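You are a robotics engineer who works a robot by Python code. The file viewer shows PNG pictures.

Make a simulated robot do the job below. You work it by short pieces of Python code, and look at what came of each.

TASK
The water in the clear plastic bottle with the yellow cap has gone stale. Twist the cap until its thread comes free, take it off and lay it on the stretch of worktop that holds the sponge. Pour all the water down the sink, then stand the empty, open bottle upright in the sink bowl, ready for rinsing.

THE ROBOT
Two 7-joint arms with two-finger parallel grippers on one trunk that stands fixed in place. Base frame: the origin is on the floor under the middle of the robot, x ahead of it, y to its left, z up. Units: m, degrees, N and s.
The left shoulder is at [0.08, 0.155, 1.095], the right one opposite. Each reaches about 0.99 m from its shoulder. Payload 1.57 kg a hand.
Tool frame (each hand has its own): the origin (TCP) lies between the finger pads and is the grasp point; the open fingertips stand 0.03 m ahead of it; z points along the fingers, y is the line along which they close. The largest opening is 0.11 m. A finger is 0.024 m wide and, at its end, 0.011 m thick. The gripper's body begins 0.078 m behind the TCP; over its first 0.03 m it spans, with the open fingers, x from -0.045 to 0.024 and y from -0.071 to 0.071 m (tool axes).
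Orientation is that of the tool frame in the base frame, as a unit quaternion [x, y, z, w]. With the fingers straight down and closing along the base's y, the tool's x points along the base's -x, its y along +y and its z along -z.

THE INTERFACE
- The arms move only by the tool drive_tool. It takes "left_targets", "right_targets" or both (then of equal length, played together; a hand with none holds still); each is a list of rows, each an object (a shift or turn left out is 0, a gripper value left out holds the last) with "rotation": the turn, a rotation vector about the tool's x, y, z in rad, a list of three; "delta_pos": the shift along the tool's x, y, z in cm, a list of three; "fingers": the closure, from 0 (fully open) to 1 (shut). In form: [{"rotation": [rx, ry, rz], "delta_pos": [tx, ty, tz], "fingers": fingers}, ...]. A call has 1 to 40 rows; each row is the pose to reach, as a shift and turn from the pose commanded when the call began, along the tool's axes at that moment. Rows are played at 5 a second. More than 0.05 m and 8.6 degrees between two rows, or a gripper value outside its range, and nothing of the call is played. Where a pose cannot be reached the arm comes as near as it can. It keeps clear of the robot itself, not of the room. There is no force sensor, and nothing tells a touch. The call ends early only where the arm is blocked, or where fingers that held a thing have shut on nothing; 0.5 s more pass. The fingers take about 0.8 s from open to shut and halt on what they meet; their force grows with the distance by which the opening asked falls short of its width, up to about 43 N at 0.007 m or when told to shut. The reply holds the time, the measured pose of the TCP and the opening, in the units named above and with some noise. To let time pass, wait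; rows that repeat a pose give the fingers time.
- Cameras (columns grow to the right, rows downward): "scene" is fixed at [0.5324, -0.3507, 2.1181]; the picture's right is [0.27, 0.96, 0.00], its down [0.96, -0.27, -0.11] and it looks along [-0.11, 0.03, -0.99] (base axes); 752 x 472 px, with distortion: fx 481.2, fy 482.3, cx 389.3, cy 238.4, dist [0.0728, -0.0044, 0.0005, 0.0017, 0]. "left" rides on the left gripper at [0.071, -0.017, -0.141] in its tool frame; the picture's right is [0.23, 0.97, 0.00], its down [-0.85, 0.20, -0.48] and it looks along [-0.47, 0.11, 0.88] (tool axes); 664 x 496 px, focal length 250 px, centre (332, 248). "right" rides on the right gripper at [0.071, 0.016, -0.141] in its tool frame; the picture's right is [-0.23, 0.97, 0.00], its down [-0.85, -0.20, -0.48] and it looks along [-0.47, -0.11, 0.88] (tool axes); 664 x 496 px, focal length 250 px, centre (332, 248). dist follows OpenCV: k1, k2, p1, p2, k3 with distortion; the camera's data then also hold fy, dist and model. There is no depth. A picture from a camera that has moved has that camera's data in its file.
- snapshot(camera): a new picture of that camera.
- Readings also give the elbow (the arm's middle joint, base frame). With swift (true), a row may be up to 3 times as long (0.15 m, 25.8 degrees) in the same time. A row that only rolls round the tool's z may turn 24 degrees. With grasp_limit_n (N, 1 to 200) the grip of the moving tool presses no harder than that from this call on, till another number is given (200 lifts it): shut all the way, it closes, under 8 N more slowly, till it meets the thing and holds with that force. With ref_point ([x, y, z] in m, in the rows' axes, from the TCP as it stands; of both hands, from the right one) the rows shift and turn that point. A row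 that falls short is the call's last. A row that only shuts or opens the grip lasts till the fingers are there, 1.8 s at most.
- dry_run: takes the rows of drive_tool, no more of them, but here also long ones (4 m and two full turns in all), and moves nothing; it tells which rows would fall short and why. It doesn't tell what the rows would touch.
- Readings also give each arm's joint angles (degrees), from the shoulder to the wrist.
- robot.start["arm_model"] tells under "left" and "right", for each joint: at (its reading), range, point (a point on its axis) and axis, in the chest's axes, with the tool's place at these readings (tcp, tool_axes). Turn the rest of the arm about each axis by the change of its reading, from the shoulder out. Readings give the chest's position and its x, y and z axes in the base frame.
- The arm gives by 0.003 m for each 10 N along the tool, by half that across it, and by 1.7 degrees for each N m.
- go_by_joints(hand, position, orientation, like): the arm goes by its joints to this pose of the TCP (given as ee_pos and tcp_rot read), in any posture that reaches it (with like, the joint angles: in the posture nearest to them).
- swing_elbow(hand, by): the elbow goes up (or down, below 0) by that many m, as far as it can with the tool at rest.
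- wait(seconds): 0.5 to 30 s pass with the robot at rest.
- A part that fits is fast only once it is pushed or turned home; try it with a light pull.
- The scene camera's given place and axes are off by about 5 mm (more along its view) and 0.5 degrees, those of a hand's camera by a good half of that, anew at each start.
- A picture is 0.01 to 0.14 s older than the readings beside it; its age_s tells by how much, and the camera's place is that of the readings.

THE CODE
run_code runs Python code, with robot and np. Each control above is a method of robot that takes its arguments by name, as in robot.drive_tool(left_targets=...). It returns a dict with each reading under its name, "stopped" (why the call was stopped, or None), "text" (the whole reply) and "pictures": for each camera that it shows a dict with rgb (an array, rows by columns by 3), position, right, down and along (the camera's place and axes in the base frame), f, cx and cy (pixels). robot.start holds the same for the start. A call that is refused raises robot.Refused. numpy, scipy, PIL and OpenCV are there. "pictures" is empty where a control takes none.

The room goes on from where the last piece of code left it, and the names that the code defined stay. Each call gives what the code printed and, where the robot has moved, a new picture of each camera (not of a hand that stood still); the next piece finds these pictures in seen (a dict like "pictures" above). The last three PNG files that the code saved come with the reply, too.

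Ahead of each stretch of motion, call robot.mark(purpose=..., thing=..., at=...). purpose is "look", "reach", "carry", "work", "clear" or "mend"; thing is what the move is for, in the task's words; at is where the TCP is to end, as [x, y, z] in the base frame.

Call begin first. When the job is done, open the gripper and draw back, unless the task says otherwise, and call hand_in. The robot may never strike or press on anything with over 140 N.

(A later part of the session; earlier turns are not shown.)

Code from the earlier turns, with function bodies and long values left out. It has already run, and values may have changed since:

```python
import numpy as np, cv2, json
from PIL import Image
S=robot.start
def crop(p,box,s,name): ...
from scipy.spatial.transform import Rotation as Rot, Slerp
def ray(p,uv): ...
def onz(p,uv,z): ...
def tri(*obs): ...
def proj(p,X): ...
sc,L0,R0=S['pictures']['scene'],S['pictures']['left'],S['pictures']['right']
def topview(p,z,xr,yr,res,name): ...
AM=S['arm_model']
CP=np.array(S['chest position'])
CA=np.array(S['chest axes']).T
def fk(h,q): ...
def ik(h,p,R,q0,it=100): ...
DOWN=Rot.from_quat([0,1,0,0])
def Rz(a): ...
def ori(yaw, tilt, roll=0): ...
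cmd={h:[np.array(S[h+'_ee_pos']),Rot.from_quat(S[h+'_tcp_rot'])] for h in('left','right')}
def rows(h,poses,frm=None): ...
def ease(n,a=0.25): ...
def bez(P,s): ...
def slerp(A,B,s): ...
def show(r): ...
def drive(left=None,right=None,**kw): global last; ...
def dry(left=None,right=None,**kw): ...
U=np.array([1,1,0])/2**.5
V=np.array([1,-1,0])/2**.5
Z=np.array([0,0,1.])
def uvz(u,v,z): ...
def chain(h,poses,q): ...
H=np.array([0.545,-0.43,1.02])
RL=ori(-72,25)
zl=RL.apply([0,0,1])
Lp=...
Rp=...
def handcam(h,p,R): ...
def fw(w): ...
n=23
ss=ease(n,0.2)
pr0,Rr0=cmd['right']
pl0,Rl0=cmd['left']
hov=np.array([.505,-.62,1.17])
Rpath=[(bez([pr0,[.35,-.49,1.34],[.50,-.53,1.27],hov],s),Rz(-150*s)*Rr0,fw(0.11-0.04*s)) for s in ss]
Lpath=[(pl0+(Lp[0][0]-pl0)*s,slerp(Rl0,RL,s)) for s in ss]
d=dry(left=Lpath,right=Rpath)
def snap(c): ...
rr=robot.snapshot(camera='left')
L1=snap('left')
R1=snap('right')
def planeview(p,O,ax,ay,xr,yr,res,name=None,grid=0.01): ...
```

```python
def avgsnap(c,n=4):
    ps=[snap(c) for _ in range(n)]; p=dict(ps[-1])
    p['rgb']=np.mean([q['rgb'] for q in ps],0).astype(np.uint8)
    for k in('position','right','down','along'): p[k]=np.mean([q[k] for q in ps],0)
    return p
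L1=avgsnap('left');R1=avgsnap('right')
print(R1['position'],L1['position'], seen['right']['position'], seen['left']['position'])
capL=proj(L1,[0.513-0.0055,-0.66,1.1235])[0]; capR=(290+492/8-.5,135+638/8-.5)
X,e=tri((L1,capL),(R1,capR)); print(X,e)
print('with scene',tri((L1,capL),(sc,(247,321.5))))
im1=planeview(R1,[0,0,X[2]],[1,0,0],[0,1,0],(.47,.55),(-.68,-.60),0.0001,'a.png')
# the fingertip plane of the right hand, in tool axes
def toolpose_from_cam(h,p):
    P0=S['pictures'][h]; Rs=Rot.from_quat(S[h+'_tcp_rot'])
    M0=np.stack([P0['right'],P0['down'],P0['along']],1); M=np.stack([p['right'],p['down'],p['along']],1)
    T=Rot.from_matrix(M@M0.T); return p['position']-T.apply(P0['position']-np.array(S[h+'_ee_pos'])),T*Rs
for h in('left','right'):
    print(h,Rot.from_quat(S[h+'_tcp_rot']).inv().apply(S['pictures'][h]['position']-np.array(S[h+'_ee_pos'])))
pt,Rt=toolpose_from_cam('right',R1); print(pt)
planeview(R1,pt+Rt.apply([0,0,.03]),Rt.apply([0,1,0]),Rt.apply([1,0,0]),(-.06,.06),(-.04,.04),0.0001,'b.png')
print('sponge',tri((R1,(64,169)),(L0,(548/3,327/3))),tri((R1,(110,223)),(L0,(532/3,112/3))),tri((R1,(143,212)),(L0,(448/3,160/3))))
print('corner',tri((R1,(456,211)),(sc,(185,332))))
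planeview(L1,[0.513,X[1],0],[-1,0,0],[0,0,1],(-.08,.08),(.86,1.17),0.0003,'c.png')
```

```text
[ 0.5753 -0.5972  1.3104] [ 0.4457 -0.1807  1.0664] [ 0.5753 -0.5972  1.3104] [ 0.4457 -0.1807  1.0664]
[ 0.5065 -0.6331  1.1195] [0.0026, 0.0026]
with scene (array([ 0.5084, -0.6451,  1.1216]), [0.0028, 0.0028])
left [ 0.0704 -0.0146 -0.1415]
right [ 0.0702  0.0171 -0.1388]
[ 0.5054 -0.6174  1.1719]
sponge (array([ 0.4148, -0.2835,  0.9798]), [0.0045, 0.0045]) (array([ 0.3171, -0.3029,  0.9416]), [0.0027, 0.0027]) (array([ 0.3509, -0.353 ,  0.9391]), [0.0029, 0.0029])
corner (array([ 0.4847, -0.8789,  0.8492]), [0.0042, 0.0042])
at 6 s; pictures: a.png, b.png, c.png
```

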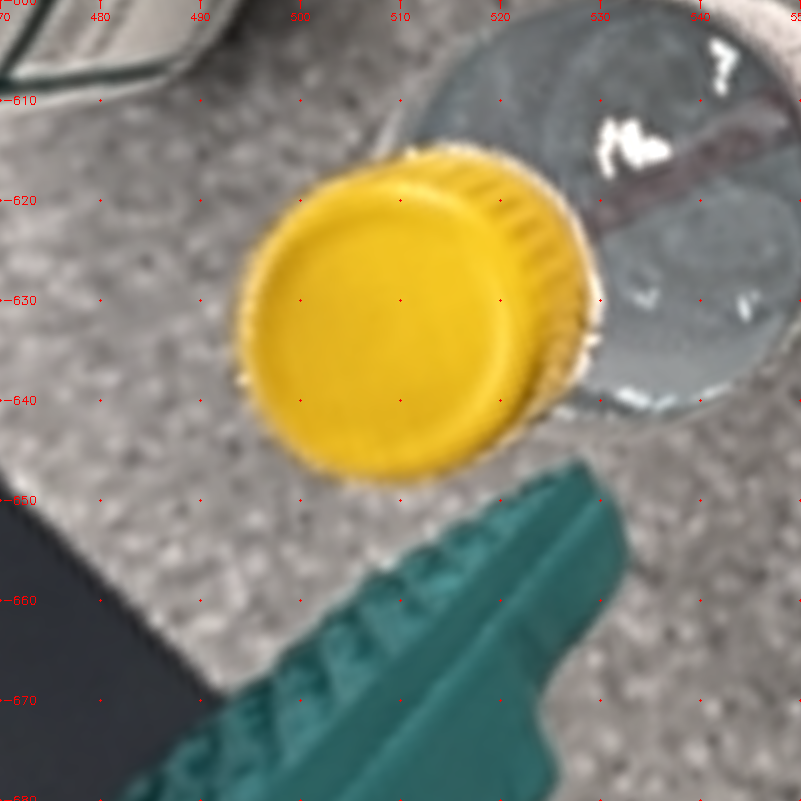

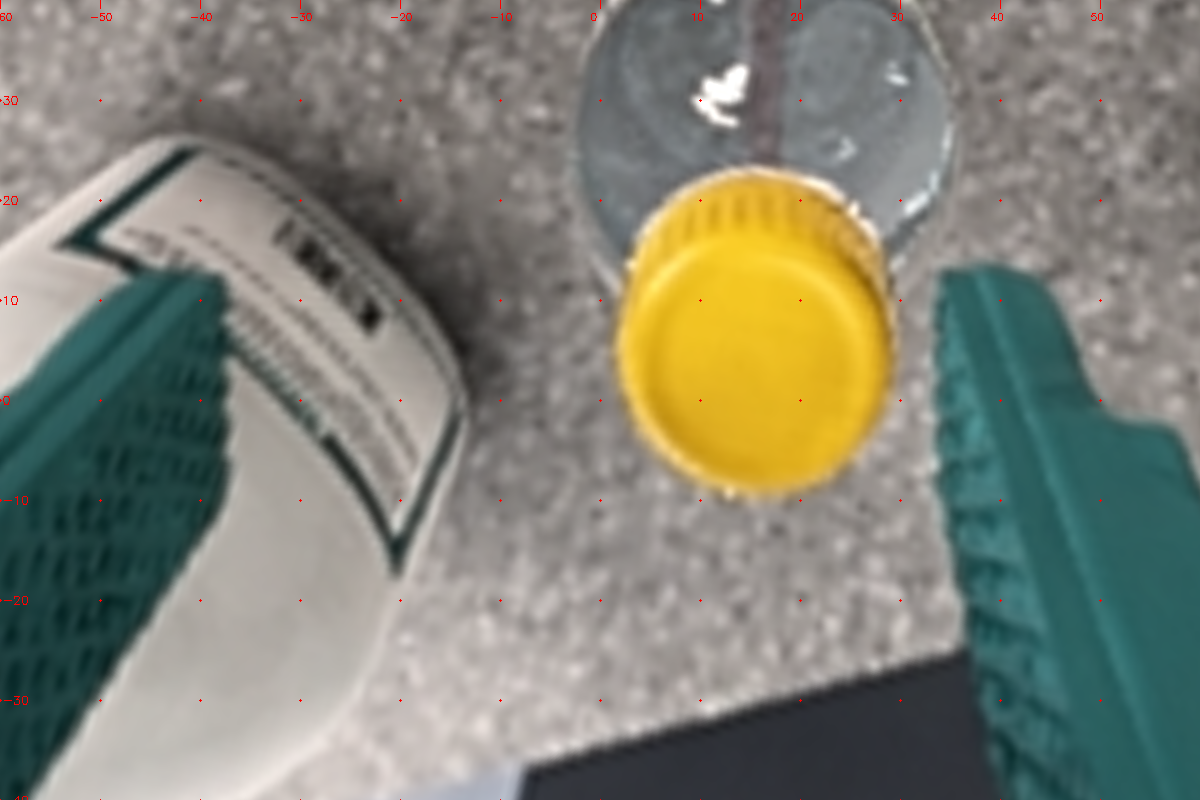

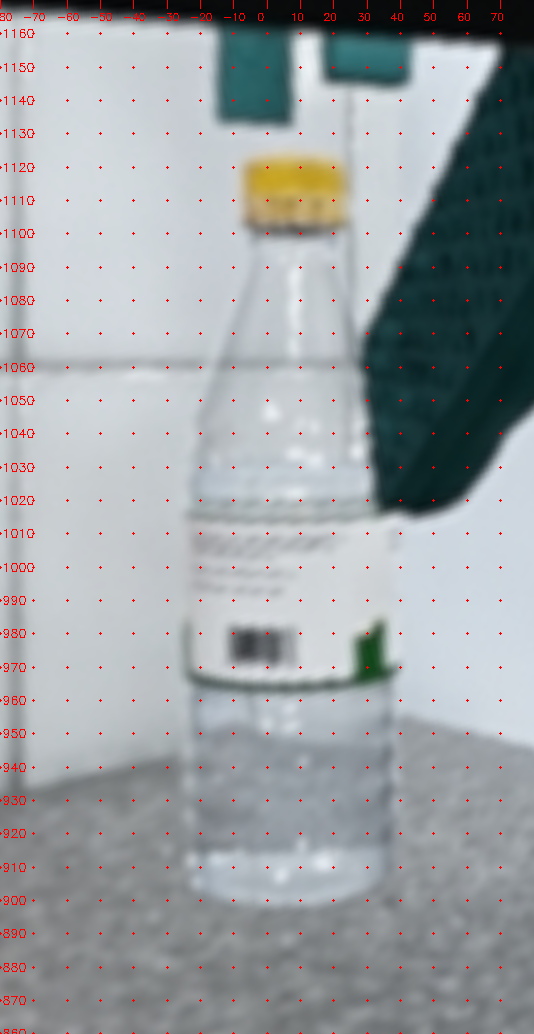

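```python
ZC=0.91
G=np.array([0.5107,-0.6365,1.139])
p0,Rr=cmd['right']
ss=ease(5,0.3)
robot.mark(purpose='reach',thing='yellow cap',at=G.tolist())
r=drive(right=[(bez([p0,[G[0],G[1],p0[2]-0.005],G],s),Rr,fw(0.07-0.022*s*s)) for s in ss])
MNT={'left':(np.array([.071,-.017,-.141]),),'right':(np.array([.071,.016,-.141]),)}
for h in MNT:
    Rs=Rot.from_quat(S[h+'_tcp_rot']).inv(); P0=S['pictures'][h]
    MNT[h]=dict(position=MNT[h][0],right=Rs.apply(P0['right']),down=Rs.apply(P0['down']),along=Rs.apply(P0['along']),f=250.3,cx=332,cy=248)
def toolcam(h,p): d=dict(MNT[h]); d['rgb']=p['rgb']; return d
def cmdcam(h,p,pose=None):
    t,R=pose or cmd[h]; m=MNT[h]
    return dict(position=t+R.apply(m['position']),right=R.apply(m['right']),down=R.apply(m['down']),along=R.apply(m['along']),f=250.3,cx=332,cy=248,rgb=p['rgb'])
L2=avgsnap('left');R2=avgsnap('right')
print(R2['position'],cmdcam('right',R2)['position'],L2['position'],cmdcam('left',L2)['position'])
planeview(toolcam('right',R2),[0,0,.015],[0,1,0],[1,0,0],(-.05,.05),(-.035,.035),0.0001,'a.png')
planeview(cmdcam('left',L2),[G[0],G[1],0],[-1,0,0],[0,0,1],(-.07,.07),(1.04,1.17),0.00018,'b.png');
```

```text
t 7.7 stopped None
left [0.5097, -0.325, 1.0728] err mm [-1.6923  1.566   2.0858] rot err [ 0.08 -0.32 -0.04] w 0.1102 [4.6, 46.9, 56.7, 116.7, 4.8, -14.2, -54.4] elbow [0.3848, 0.1876, 1.3469]
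right [0.5104, -0.6342, 1.1389] err mm [-0.3  2.3 -0.1] rot err [-0.06  0.22  0.27] w 0.0479 [54.1, 36.1, 19.9, 50.8, -18.8, 88.7, 110.8] elbow [0.2444, -0.4038, 1.3521]
[ 0.582  -0.6134  1.2798] [ 0.5802 -0.6149  1.28  ] [ 0.4458 -0.1807  1.0664] [ 0.4465 -0.1817  1.066 ]
at 8 s; pictures: scene, right, a.png, b.png
```

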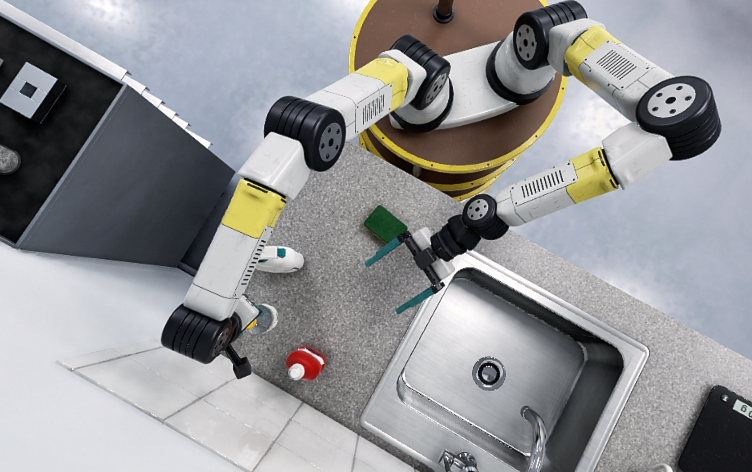

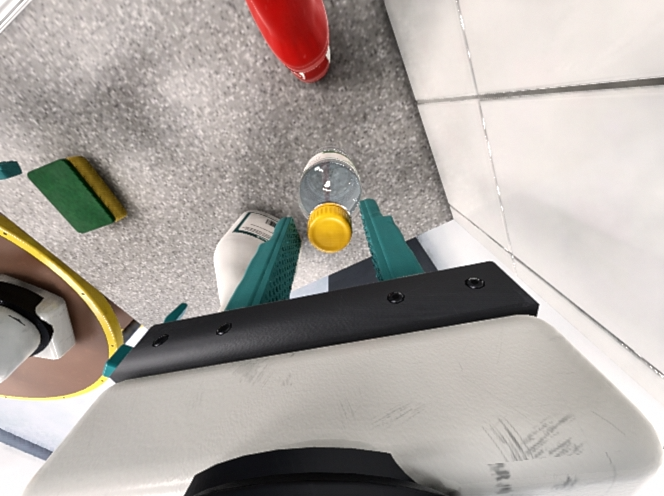

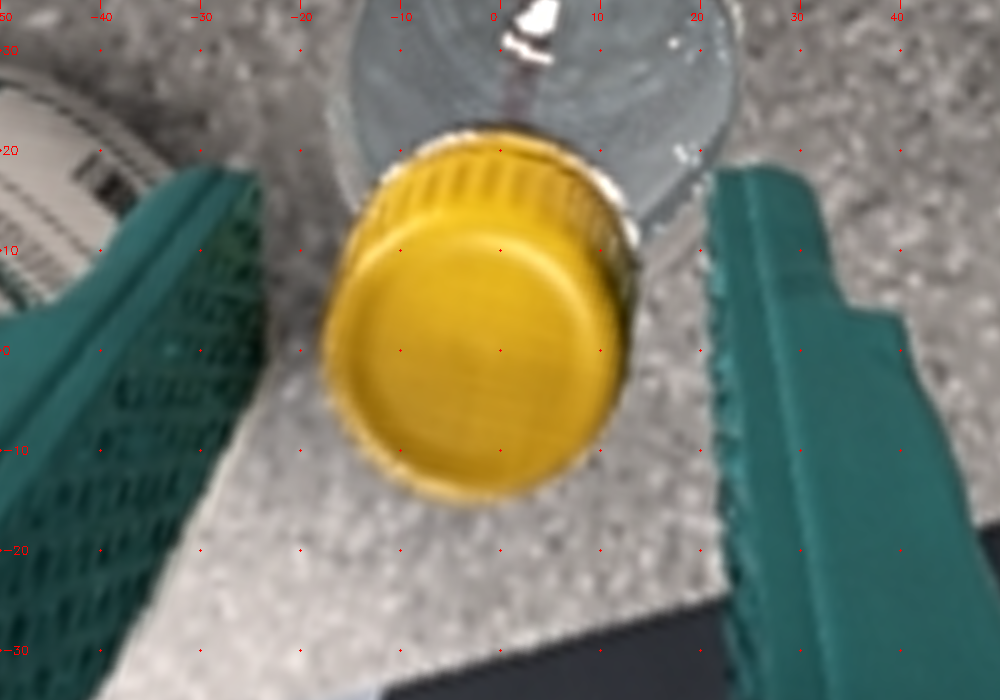

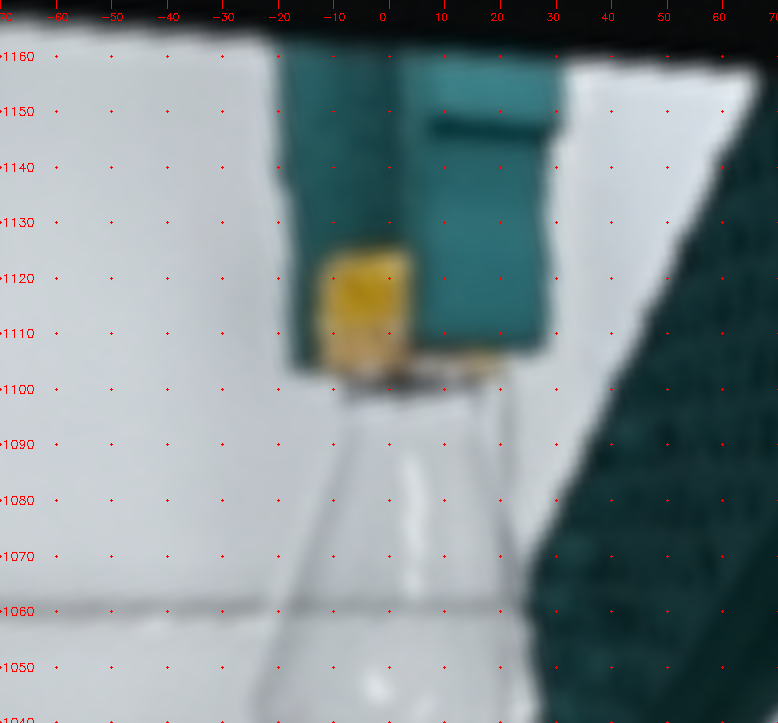

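```python
p0,Rr=cmd['right']
G2=p0+Rr.apply([-.0003,.0007,-.003])
r=drive(right=[(G2,Rr,1.0),(G2,Rr,1.0)])
w=r['right_gripper_width']
HR=np.array([.545,-.43,1.172])
if 0.024<w<0.034:
    ss=ease(12,0.3)
    path=[(bez([G2,G2+[0,0,.04],[.515,-.55,1.174],HR],s),Rz(-35*s*s)*Rr) for s in ss]
    d=dry(right=path)
    if 'every row' in d['text']:
        robot.mark(purpose='carry',thing='clear plastic bottle with the yellow cap',at=HR.tolist())
        r=drive(right=path)
        L3=avgsnap('left');R3=avgsnap('right')
        planeview(toolcam('right',R3),[0,0,.015],[0,1,0],[1,0,0],(-.05,.05),(-.035,.035),0.0001,'a.png')
        planeview(cmdcam('left',L3),[HR[0],HR[1],0],-RL.apply([0,1,0]),[0,0,1],(-.08,.08),(.90,1.17),0.00028,'b.png')
```

```text
t 9.3 stopped None
left [0.5097, -0.325, 1.0727] err mm [-1.6923  1.566   1.9858] rot err [ 0.08 -0.32 -0.04] w 0.1102 [4.6, 46.9, 56.7, 116.7, 4.8, -14.2, -54.4] elbow [0.3848, 0.1876, 1.3469]
right [0.5115, -0.6359, 1.1427] err mm [0.7098 1.3562 0.7   ] rot err [-0.14  0.08  0.27] w 0.0303 [53.9, 36.3, 19.8, 49.9, -18.8, 89.4, 110.6] elbow [0.2457, -0.4035, 1.353]
every row is in reach
t 12.3 stopped None
left [0.5098, -0.325, 1.0727] err mm [-1.5923  1.566   1.9858] rot err [ 0.08 -0.32 -0.04] w 0.1102 [4.5, 46.9, 56.6, 116.7, 4.8, -14.2, -54.4] elbow [0.3824, 0.189, 1.3465]
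right [0.5435, -0.4271, 1.171] err mm [-1.5  2.9 -1. ] rot err [0.12 0.22 0.19] w 0.0303 [37.7, 18.7, 17.1, 78.1, -14.1, 80.8, 165.1] elbow [0.2153, -0.3016, 1.4373]
at 12 s; pictures: scene, right, a.png, b.png
```

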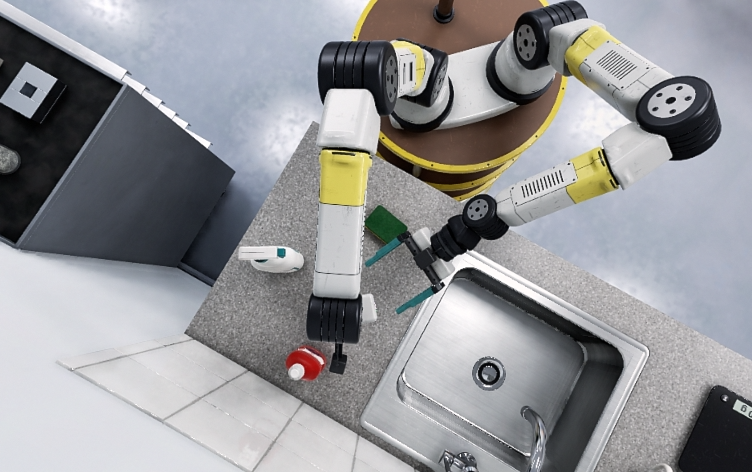

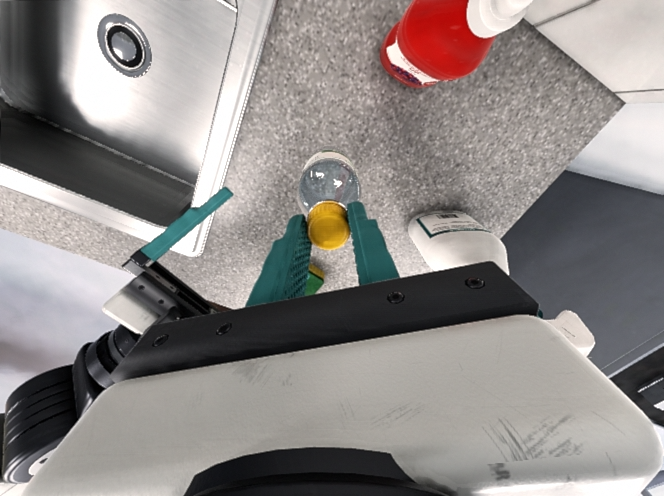

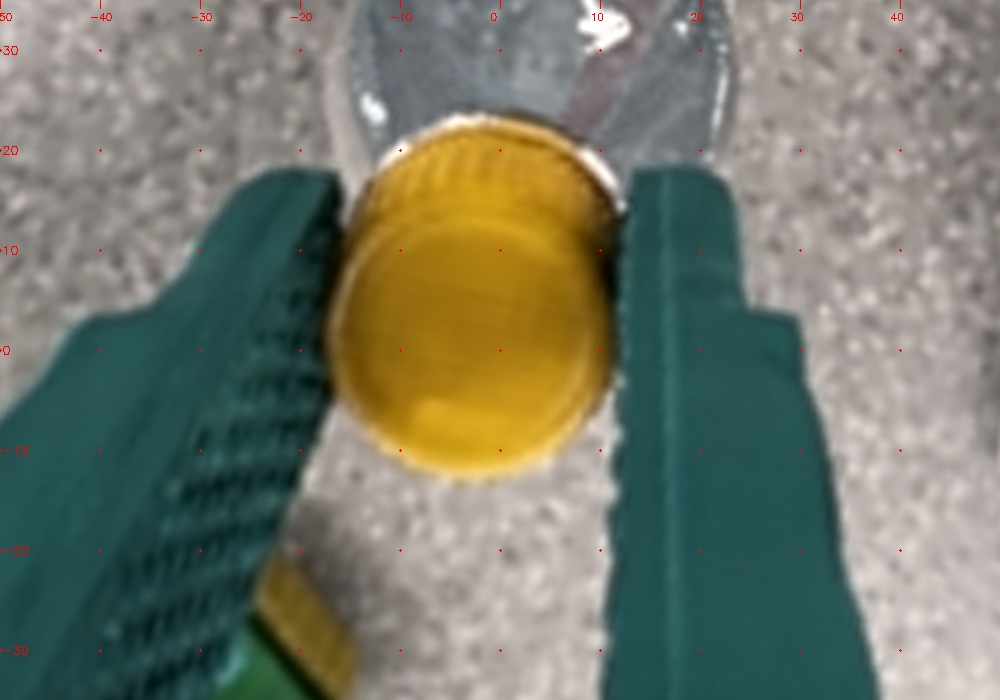

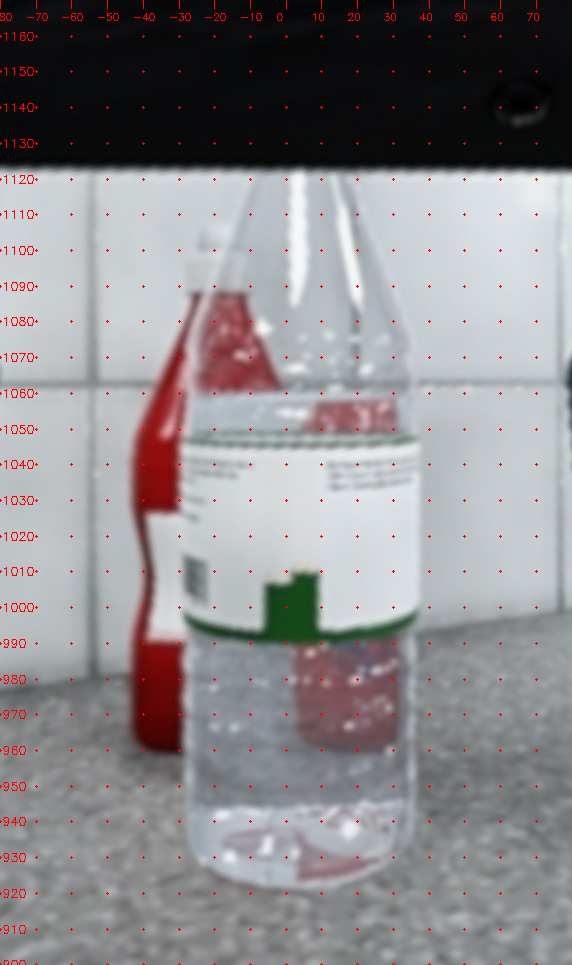

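```python
planeview(toolcam('left',L3),[0,0,.03],[0,1,0],[1,0,0],(-.075,.075),(-.035,.035),0.000125,'a.png')
crop(R3,(0,0,300,270),4,'b.png')
```

```text
at 12 s; pictures: a.png, b.png
```

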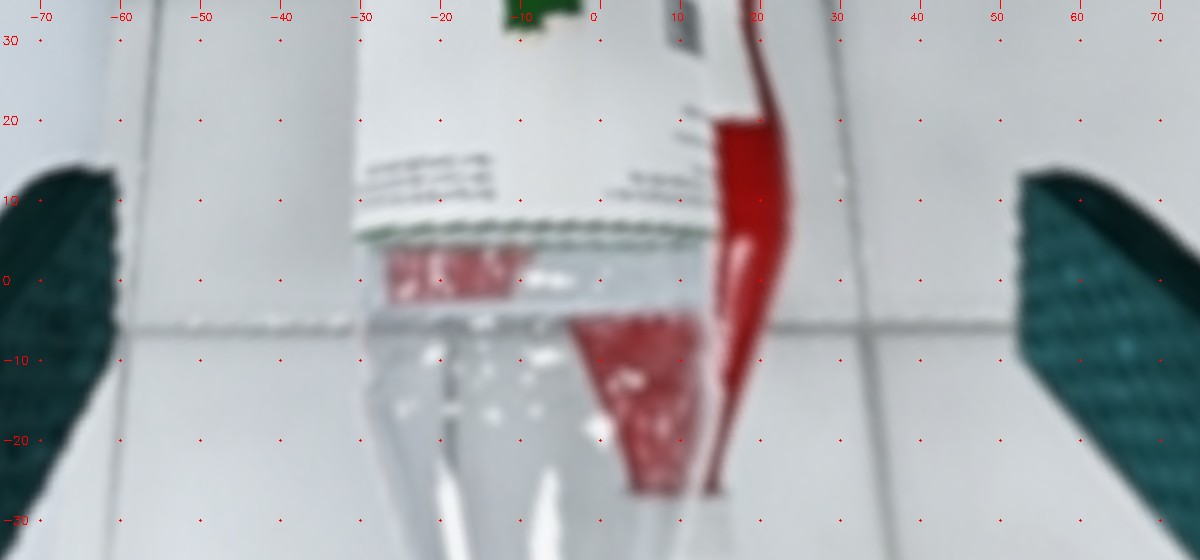

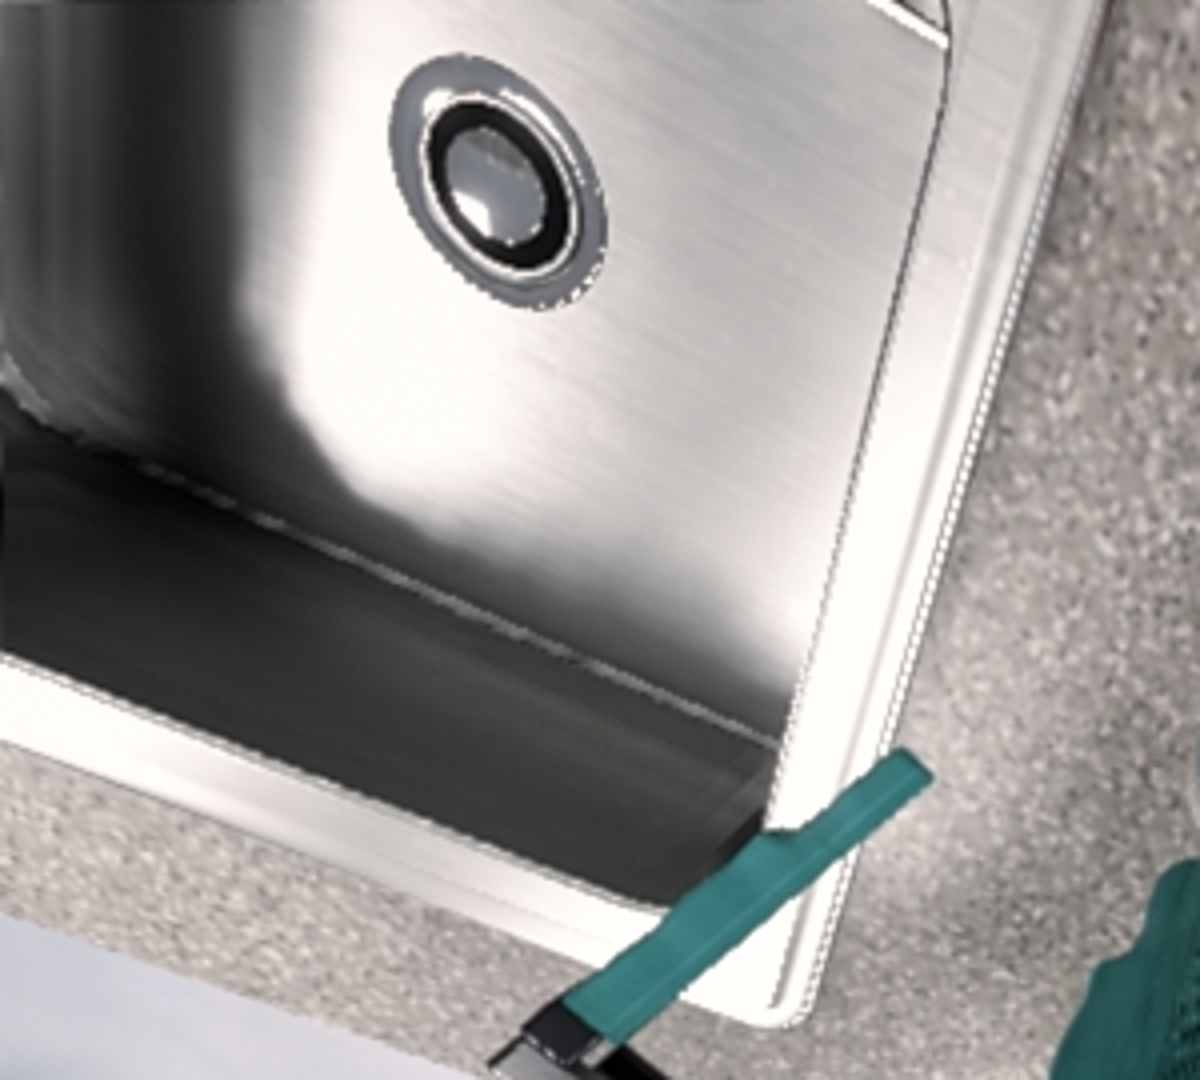

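```python
MNT['left']['position']=np.array([.070,-.0135,-.139]); MNT['right']['position']=np.array([.070,.0185,-.140])
RL2=ori(-72,30); HL=np.array([.545,-.43,1.029])
p0,R0l=cmd['left']; ss=ease(7,0.3)
path=[(p0+(HL-p0)*s,slerp(R0l,RL2,s)) for s in ss]
d=dry(left=path)
if 'every row' in d['text']:
    robot.mark(purpose='reach',thing='clear plastic bottle',at=HL.tolist())
    r=drive(left=path)
    L4=avgsnap('left');R4=avgsnap('right')
    planeview(cmdcam('left',L4),[HR[0],HR[1],0],-RL.apply([0,1,0]),[0,0,1],(-.08,.08),(.90,1.11),0.0002,'a.png')
    planeview(cmdcam('right',R4),HL,-RL.apply([0,1,0]),Rz(-72).apply([1,0,0]),(-.09,.09),(-.08,.08),0.0002,'b.png')
```

```text
every row is in reach
t 14.0 stopped None
left [0.5425, -0.4283, 1.0309] err mm [-2.5  1.7  1.9] rot err [ 0.21 -0.33 -0.23] w 0.1102 [-17.9, 52.9, 39.3, 96.4, 10.9, -6.9, -53.9] elbow [0.3873, 0.0647, 1.3238]
right [0.5434, -0.4272, 1.171] err mm [-1.6  2.8 -1. ] rot err [0.12 0.22 0.19] w 0.0303 [37.6, 18.7, 17.2, 78.2, -14.1, 80.8, 165.2] elbow [0.2153, -0.3016, 1.4373]
at 14 s; pictures: scene, left, a.png, b.png
```

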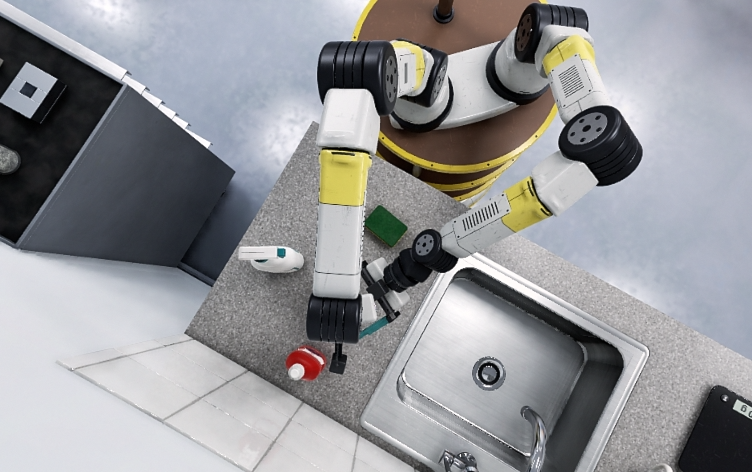

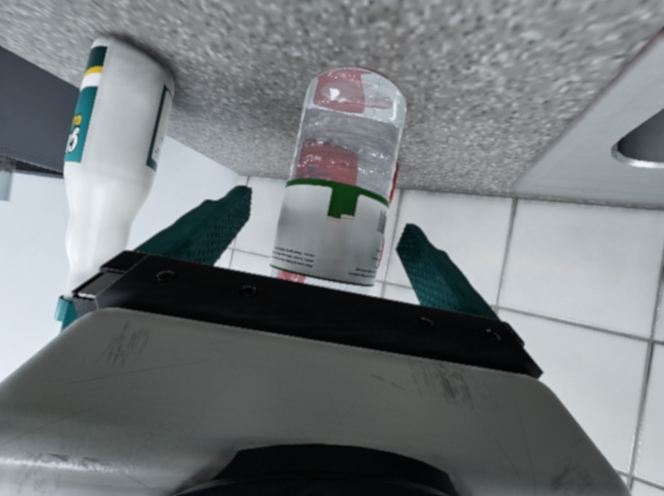

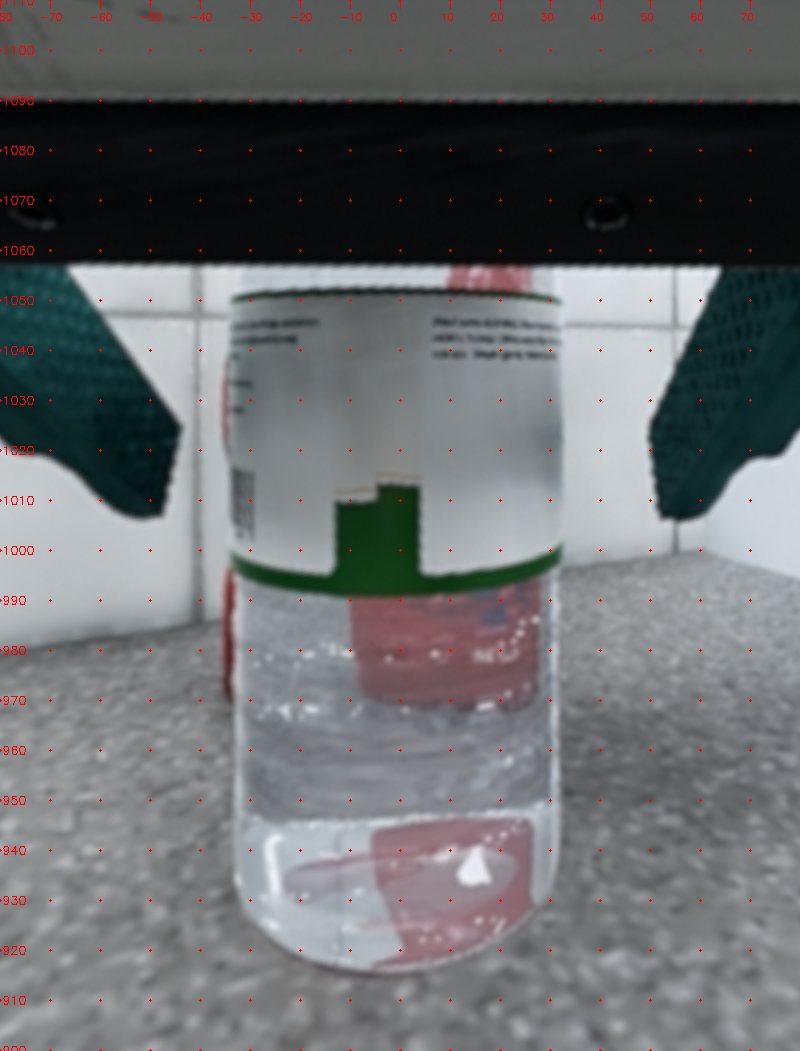

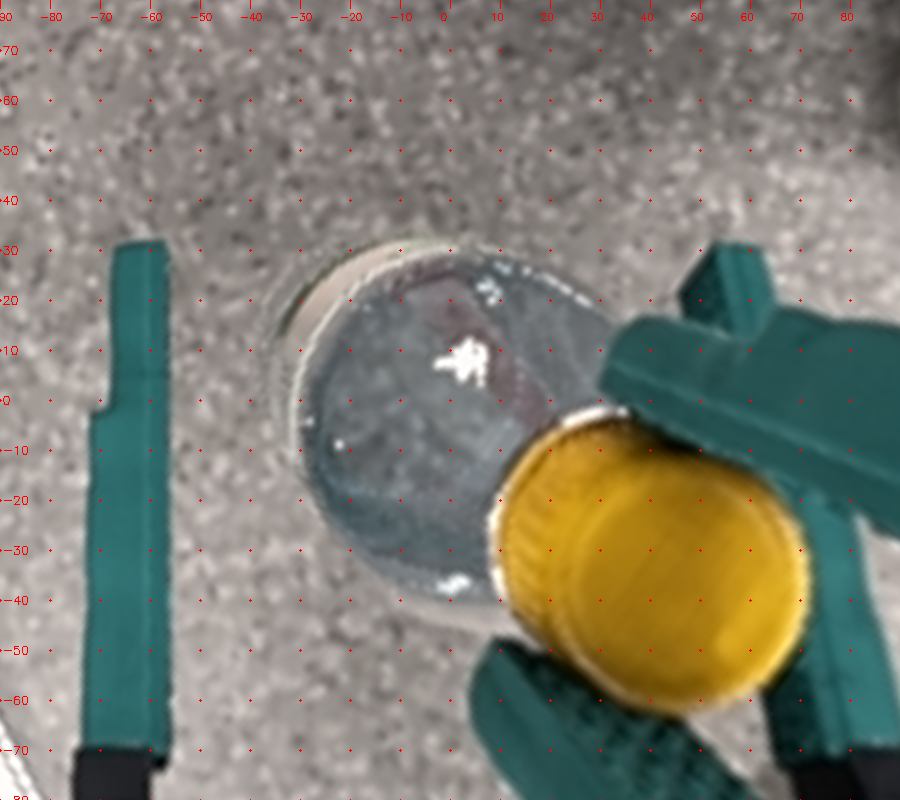

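```python
HL2=HL+RL2.apply([0,.0012,0])
r=drive(left=[(HL2,RL2,1.0),(HL2,RL2,1.0)],grasp_limit_n=32)
L5=avgsnap('left',2);R5=avgsnap('right',2)
pU,RU=cmd['right']
PITCH=0.003
def turn(angs): return [(pU+Z*PITCH*a/360,Rz(a)*RU) for a in angs]
if 0.055<r['left_gripper_width']<0.07:
    path=turn([5,15,30,50,72,94,110,120])
    robot.mark(purpose='work',thing='yellow cap',at=path[-1][0].tolist())
    try: r=drive(right=path)
    except robot.Refused as e:
        print('refused',e); PITCH=0; r=drive(right=turn([5,15,30,50,72,94,110,120]))
    L6=avgsnap('left',2);R6=avgsnap('right',2)
    Image.fromarray(np.hstack([planeview(cmdcam('left',p),[HR[0],HR[1],0],-RL.apply([0,1,0]),[0,0,1],(-.06,.06),(.90,1.07),0.00022) for p in(L5,L6)])).save('a.png')
    Image.fromarray(np.hstack([planeview(toolcam('right',p),[0,0,.015],[0,1,0],[1,0,0],(-.03,.03),(-.025,.055),0.0001) for p in(R5,R6)])).save('b.png')
```

```text
t 15.4 stopped None
left [0.5453, -0.4286, 1.0307] err mm [-0.8413  1.0292  1.7   ] rot err [ 0.01  0.01 -0.26] w 0.0749 [-17.6, 53.0, 39.5, 96.1, 10.8, -6.5, -53.8] elbow [0.3882, 0.0661, 1.3244]
right [0.5434, -0.4273, 1.1709] err mm [-1.6  2.7 -1.1] rot err [0.12 0.22 0.19] w 0.0303 [37.7, 18.7, 17.1, 78.2, -14.1, 80.8, 165.1] elbow [0.2153, -0.3016, 1.4373]
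at 16 s; pictures: scene, left
```

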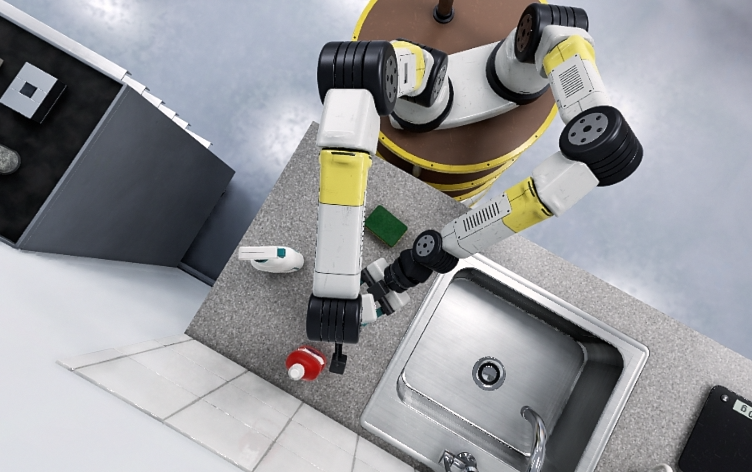

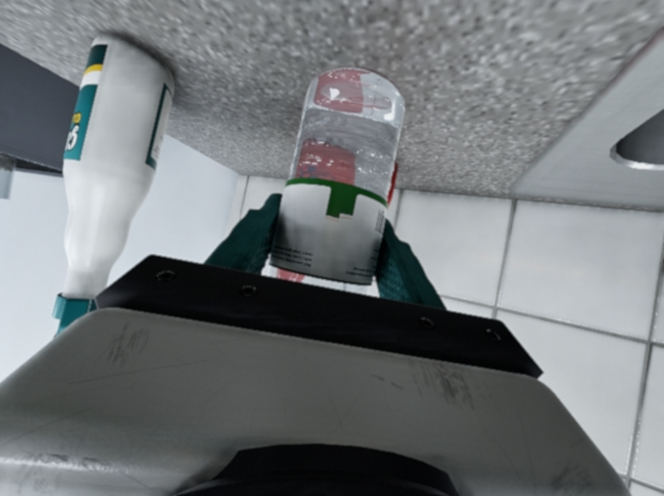

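```python
r=robot.wait(seconds=0.5); show(r)
L5=avgsnap('left',2);R5=avgsnap('right',2)
def cmpL(ps,name='a.png'): Image.fromarray(np.hstack([planeview(cmdcam('left',p),[HR[0],HR[1],0],-RL.apply([0,1,0]),[0,0,1],(-.06,.06),(.90,1.07),0.00022) for p in ps])).save(name)
def cmpR(ps,name='b.png'): Image.fromarray(np.hstack([planeview(toolcam('right',p),[0,0,.015],[0,1,0],[1,0,0],(-.03,.03),(-.025,.055),0.0001) for p in ps])).save(name)
if 0.055<r['left_gripper_width']<0.07:
    path=turn([5,15,30,50,72,94,110,120])
    robot.mark(purpose='work',thing='yellow cap',at=path[-1][0].tolist())
    try: r=drive(right=path)
    except robot.Refused as e:
        print('refused',e); PITCH=0; r=drive(right=turn([5,15,30,50,72,94,110,120]))
    L6=avgsnap('left',2);R6=avgsnap('right',2)
    cmpL([L5,L6]);cmpR([R5,R6])
```

```text
t 16.4 stopped None
left [0.5448, -0.4282, 1.0303] err mm [-1.3413  1.4292  1.3   ] rot err [-0.01 -0.09 -0.1 ] w 0.0611 [-17.7, 52.9, 39.4, 96.2, 10.9, -6.5, -53.8] elbow [0.3872, 0.0693, 1.3254]
right [0.5437, -0.4272, 1.1709] err mm [-1.3  2.8 -1.1] rot err [0.12 0.11 0.19] w 0.0303 [37.7, 18.7, 17.2, 78.2, -14.0, 80.7, 165.1] elbow [0.2153, -0.3016, 1.4373]
t 18.4 stopped None
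left [0.5449, -0.4279, 1.0295] err mm [-1.2413  1.7292  0.5   ] rot err [-0.02  0.23 -0.2 ] w 0.0611 [-17.5, 53.0, 39.6, 96.1, 10.9, -6.4, -53.7] elbow [0.3852, 0.0642, 1.3255]
right [0.5448, -0.4276, 1.1735] err mm [-0.2  2.4  0.5] rot err [0.06 0.1  0.07] w 0.0303 [52.0, 21.4, 38.3, 77.9, -22.1, 82.8, 51.3] elbow [0.2027, -0.3285, 1.4262]
at 18 s; pictures: scene, right, a.png, b.png
```

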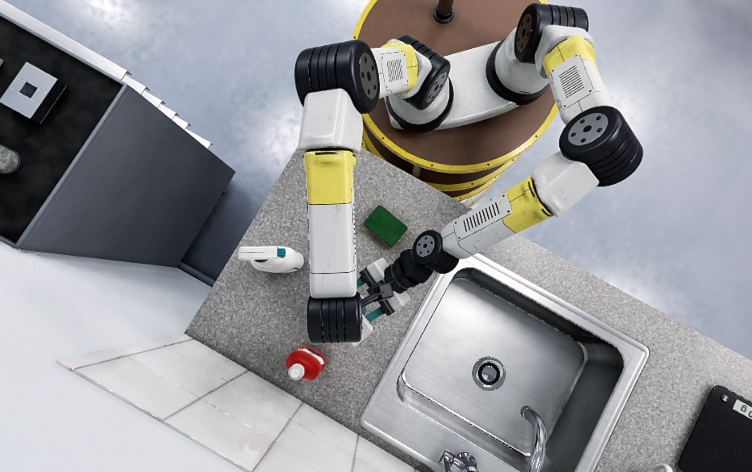

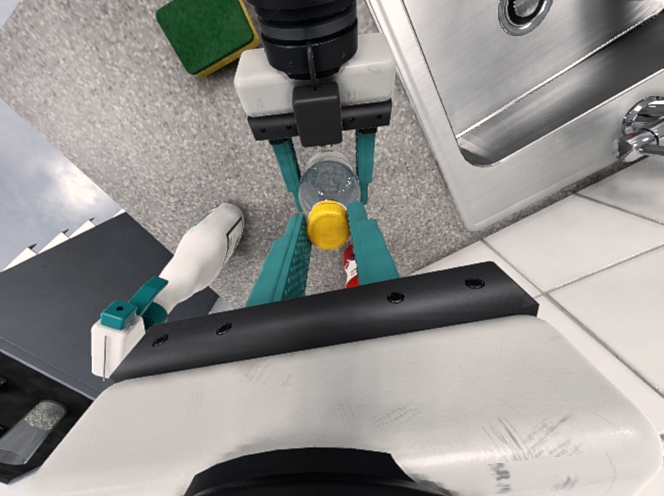

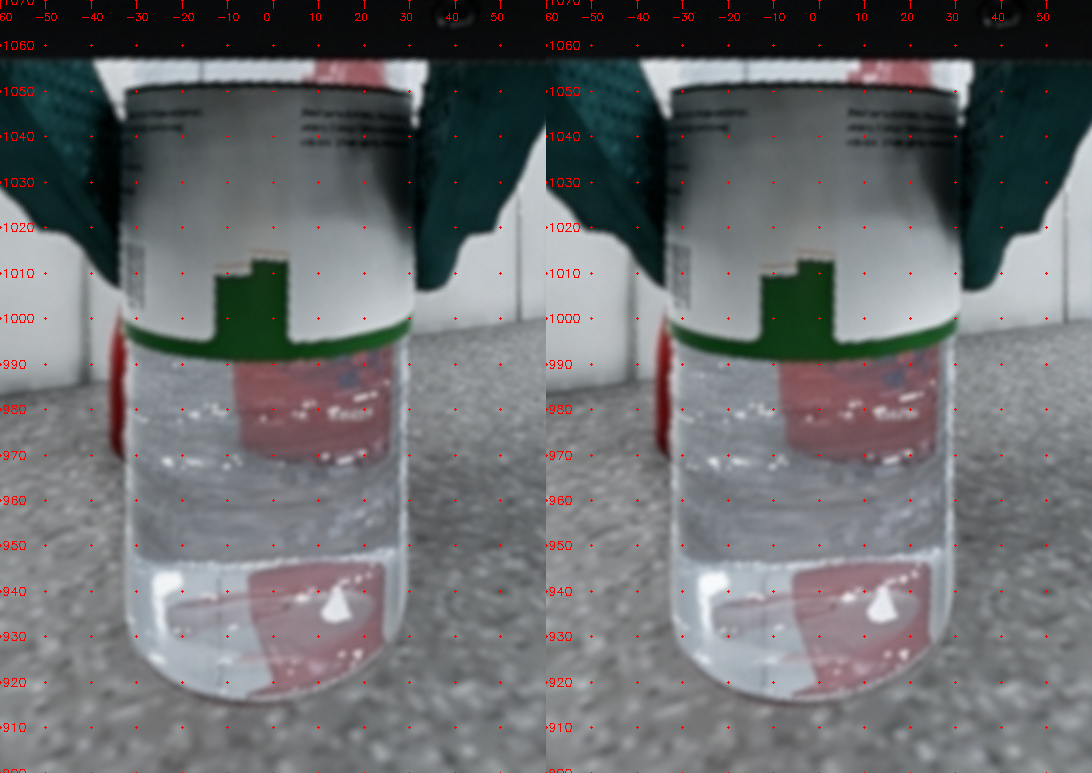

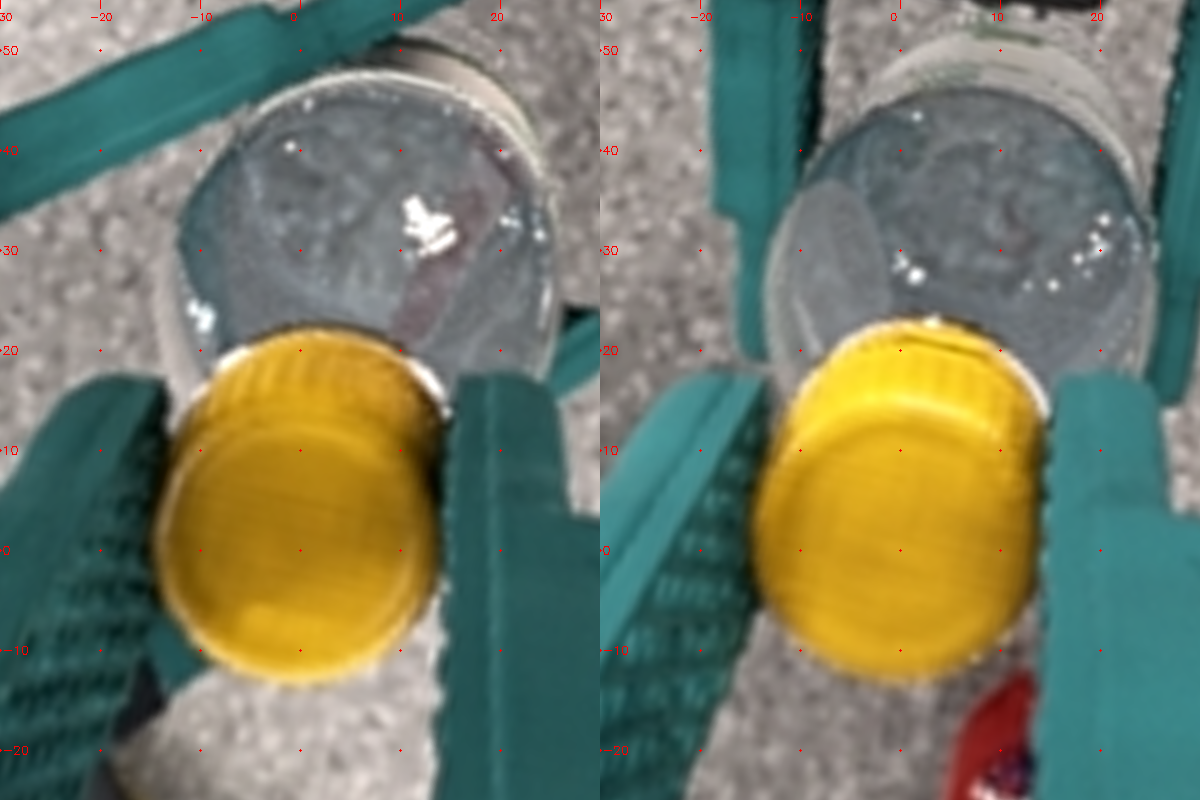

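```python
def turn(angs): return [(pU+Z*(0.001+0.0065*(a-120)/360),Rz(a)*RU) for a in angs]
def rows(h,poses,frm=None):
    p0,R0_=frm or cmd[h]; out=[]; prev=np.zeros(3)
    for P in poses:
        rv=(R0_.inv()*P[1]).as_rotvec(); a=np.linalg.norm(rv)
        if a>1e-6:
            alt=rv*(1-2*np.pi/a)
            if np.linalg.norm(alt-prev)<np.linalg.norm(rv-prev): rv=alt
        prev=rv
        r={'delta_pos':(R0_.inv().apply(P[0]-p0)*100).tolist(),'rotation':rv.tolist()}
        if len(P)>2 and P[2] is not None: r['fingers']=float(P[2])
        out.append(r)
    return out
path=turn([130,148,170,193,216,239,262,285,307,325,335])
d=dry(right=path)
if 'every row' in d['text']:
    robot.mark(purpose='work',thing='yellow cap',at=path[-1][0].tolist())
    r=drive(right=path)
    L7=avgsnap('left',2);R7=avgsnap('right',2)
    cmpL([L6,L7]);cmpR([R5,R7])
```

```text
every row is in reach
t 21.1 stopped None
left [0.5447, -0.4282, 1.0293] err mm [-1.4413  1.4292  0.3   ] rot err [ 0.09 -0.05 -0.22] w 0.0611 [-17.6, 53.0, 39.5, 96.2, 10.8, -6.7, -53.8] elbow [0.3852, 0.0642, 1.3255]
right [0.5441, -0.4274, 1.1772] err mm [-0.9     2.6     0.3181] rot err [-0.24  0.42  0.09] w 0.0303 [70.9, 38.4, 82.6, 77.3, -47.8, 96.4, -145.6] elbow [0.197, -0.4227, 1.3594]
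at 21 s; pictures: scene, right, a.png, b.png
```

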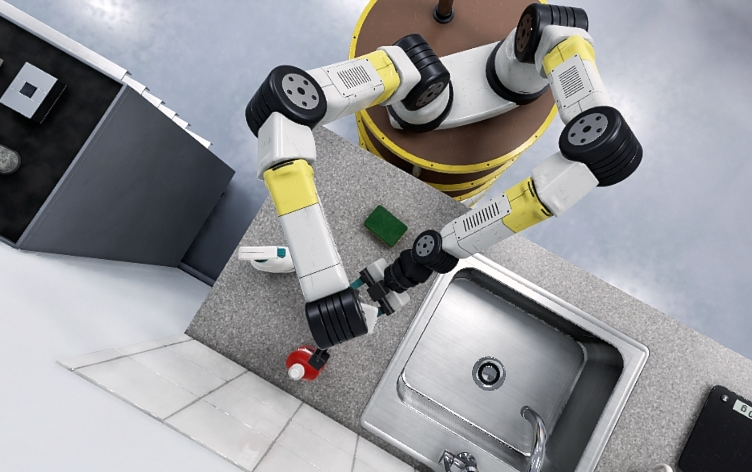

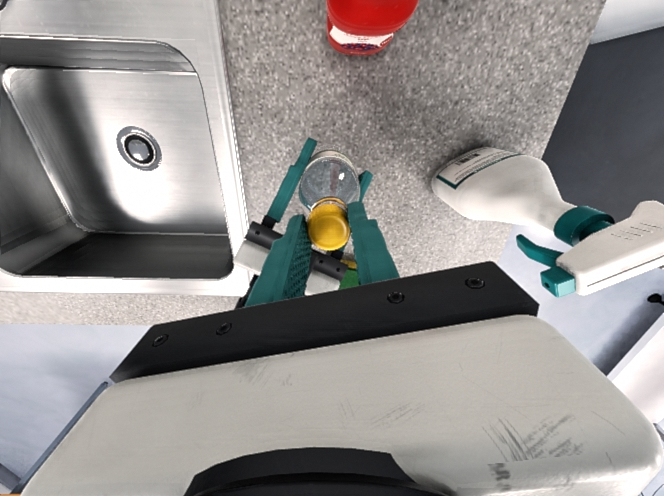

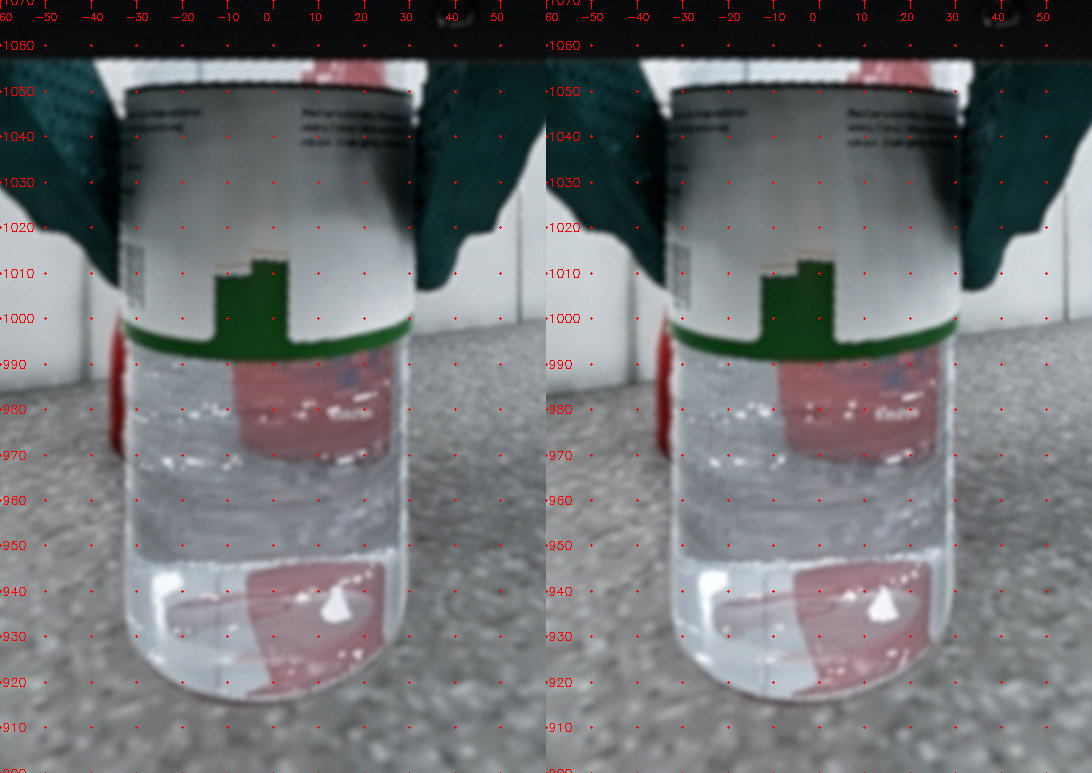

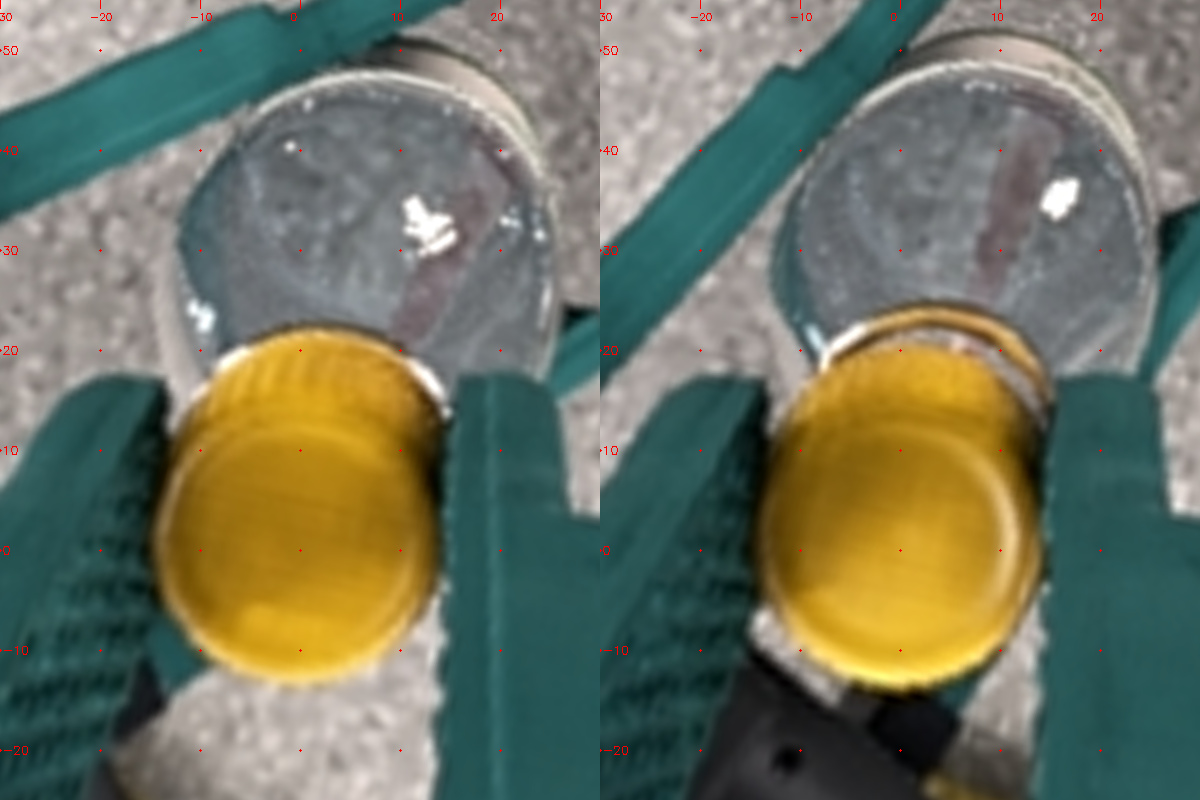

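```python
p0,Rr=cmd['right']
path=[(p0+Z*0.004*s,Rz(20*s)*Rr) for s in (.33,.7,1)]
robot.mark(purpose='work',thing='yellow cap',at=path[-1][0].tolist())
r=drive(right=path)
L8=avgsnap('left',2);R8=avgsnap('right',2)
cmpL([L7,L8]);cmpR([R7,R8])
```

```text
t 22.2 stopped None
left [0.5448, -0.4284, 1.0293] err mm [-1.3413  1.2292  0.3   ] rot err [ 0.09 -0.05 -0.22] w 0.0611 [-17.7, 53.0, 39.5, 96.2, 10.8, -6.7, -53.8] elbow [0.3852, 0.0642, 1.3255]
right [0.5451, -0.4276, 1.1812] err mm [0.1    2.4    0.3181] rot err [-0.31  0.37 -0.1 ] w 0.0303 [70.8, 40.4, 85.6, 76.4, -50.2, 98.8, -164.3] elbow [0.1993, -0.4281, 1.3468]
at 22 s; pictures: scene, right, a.png, b.png
```

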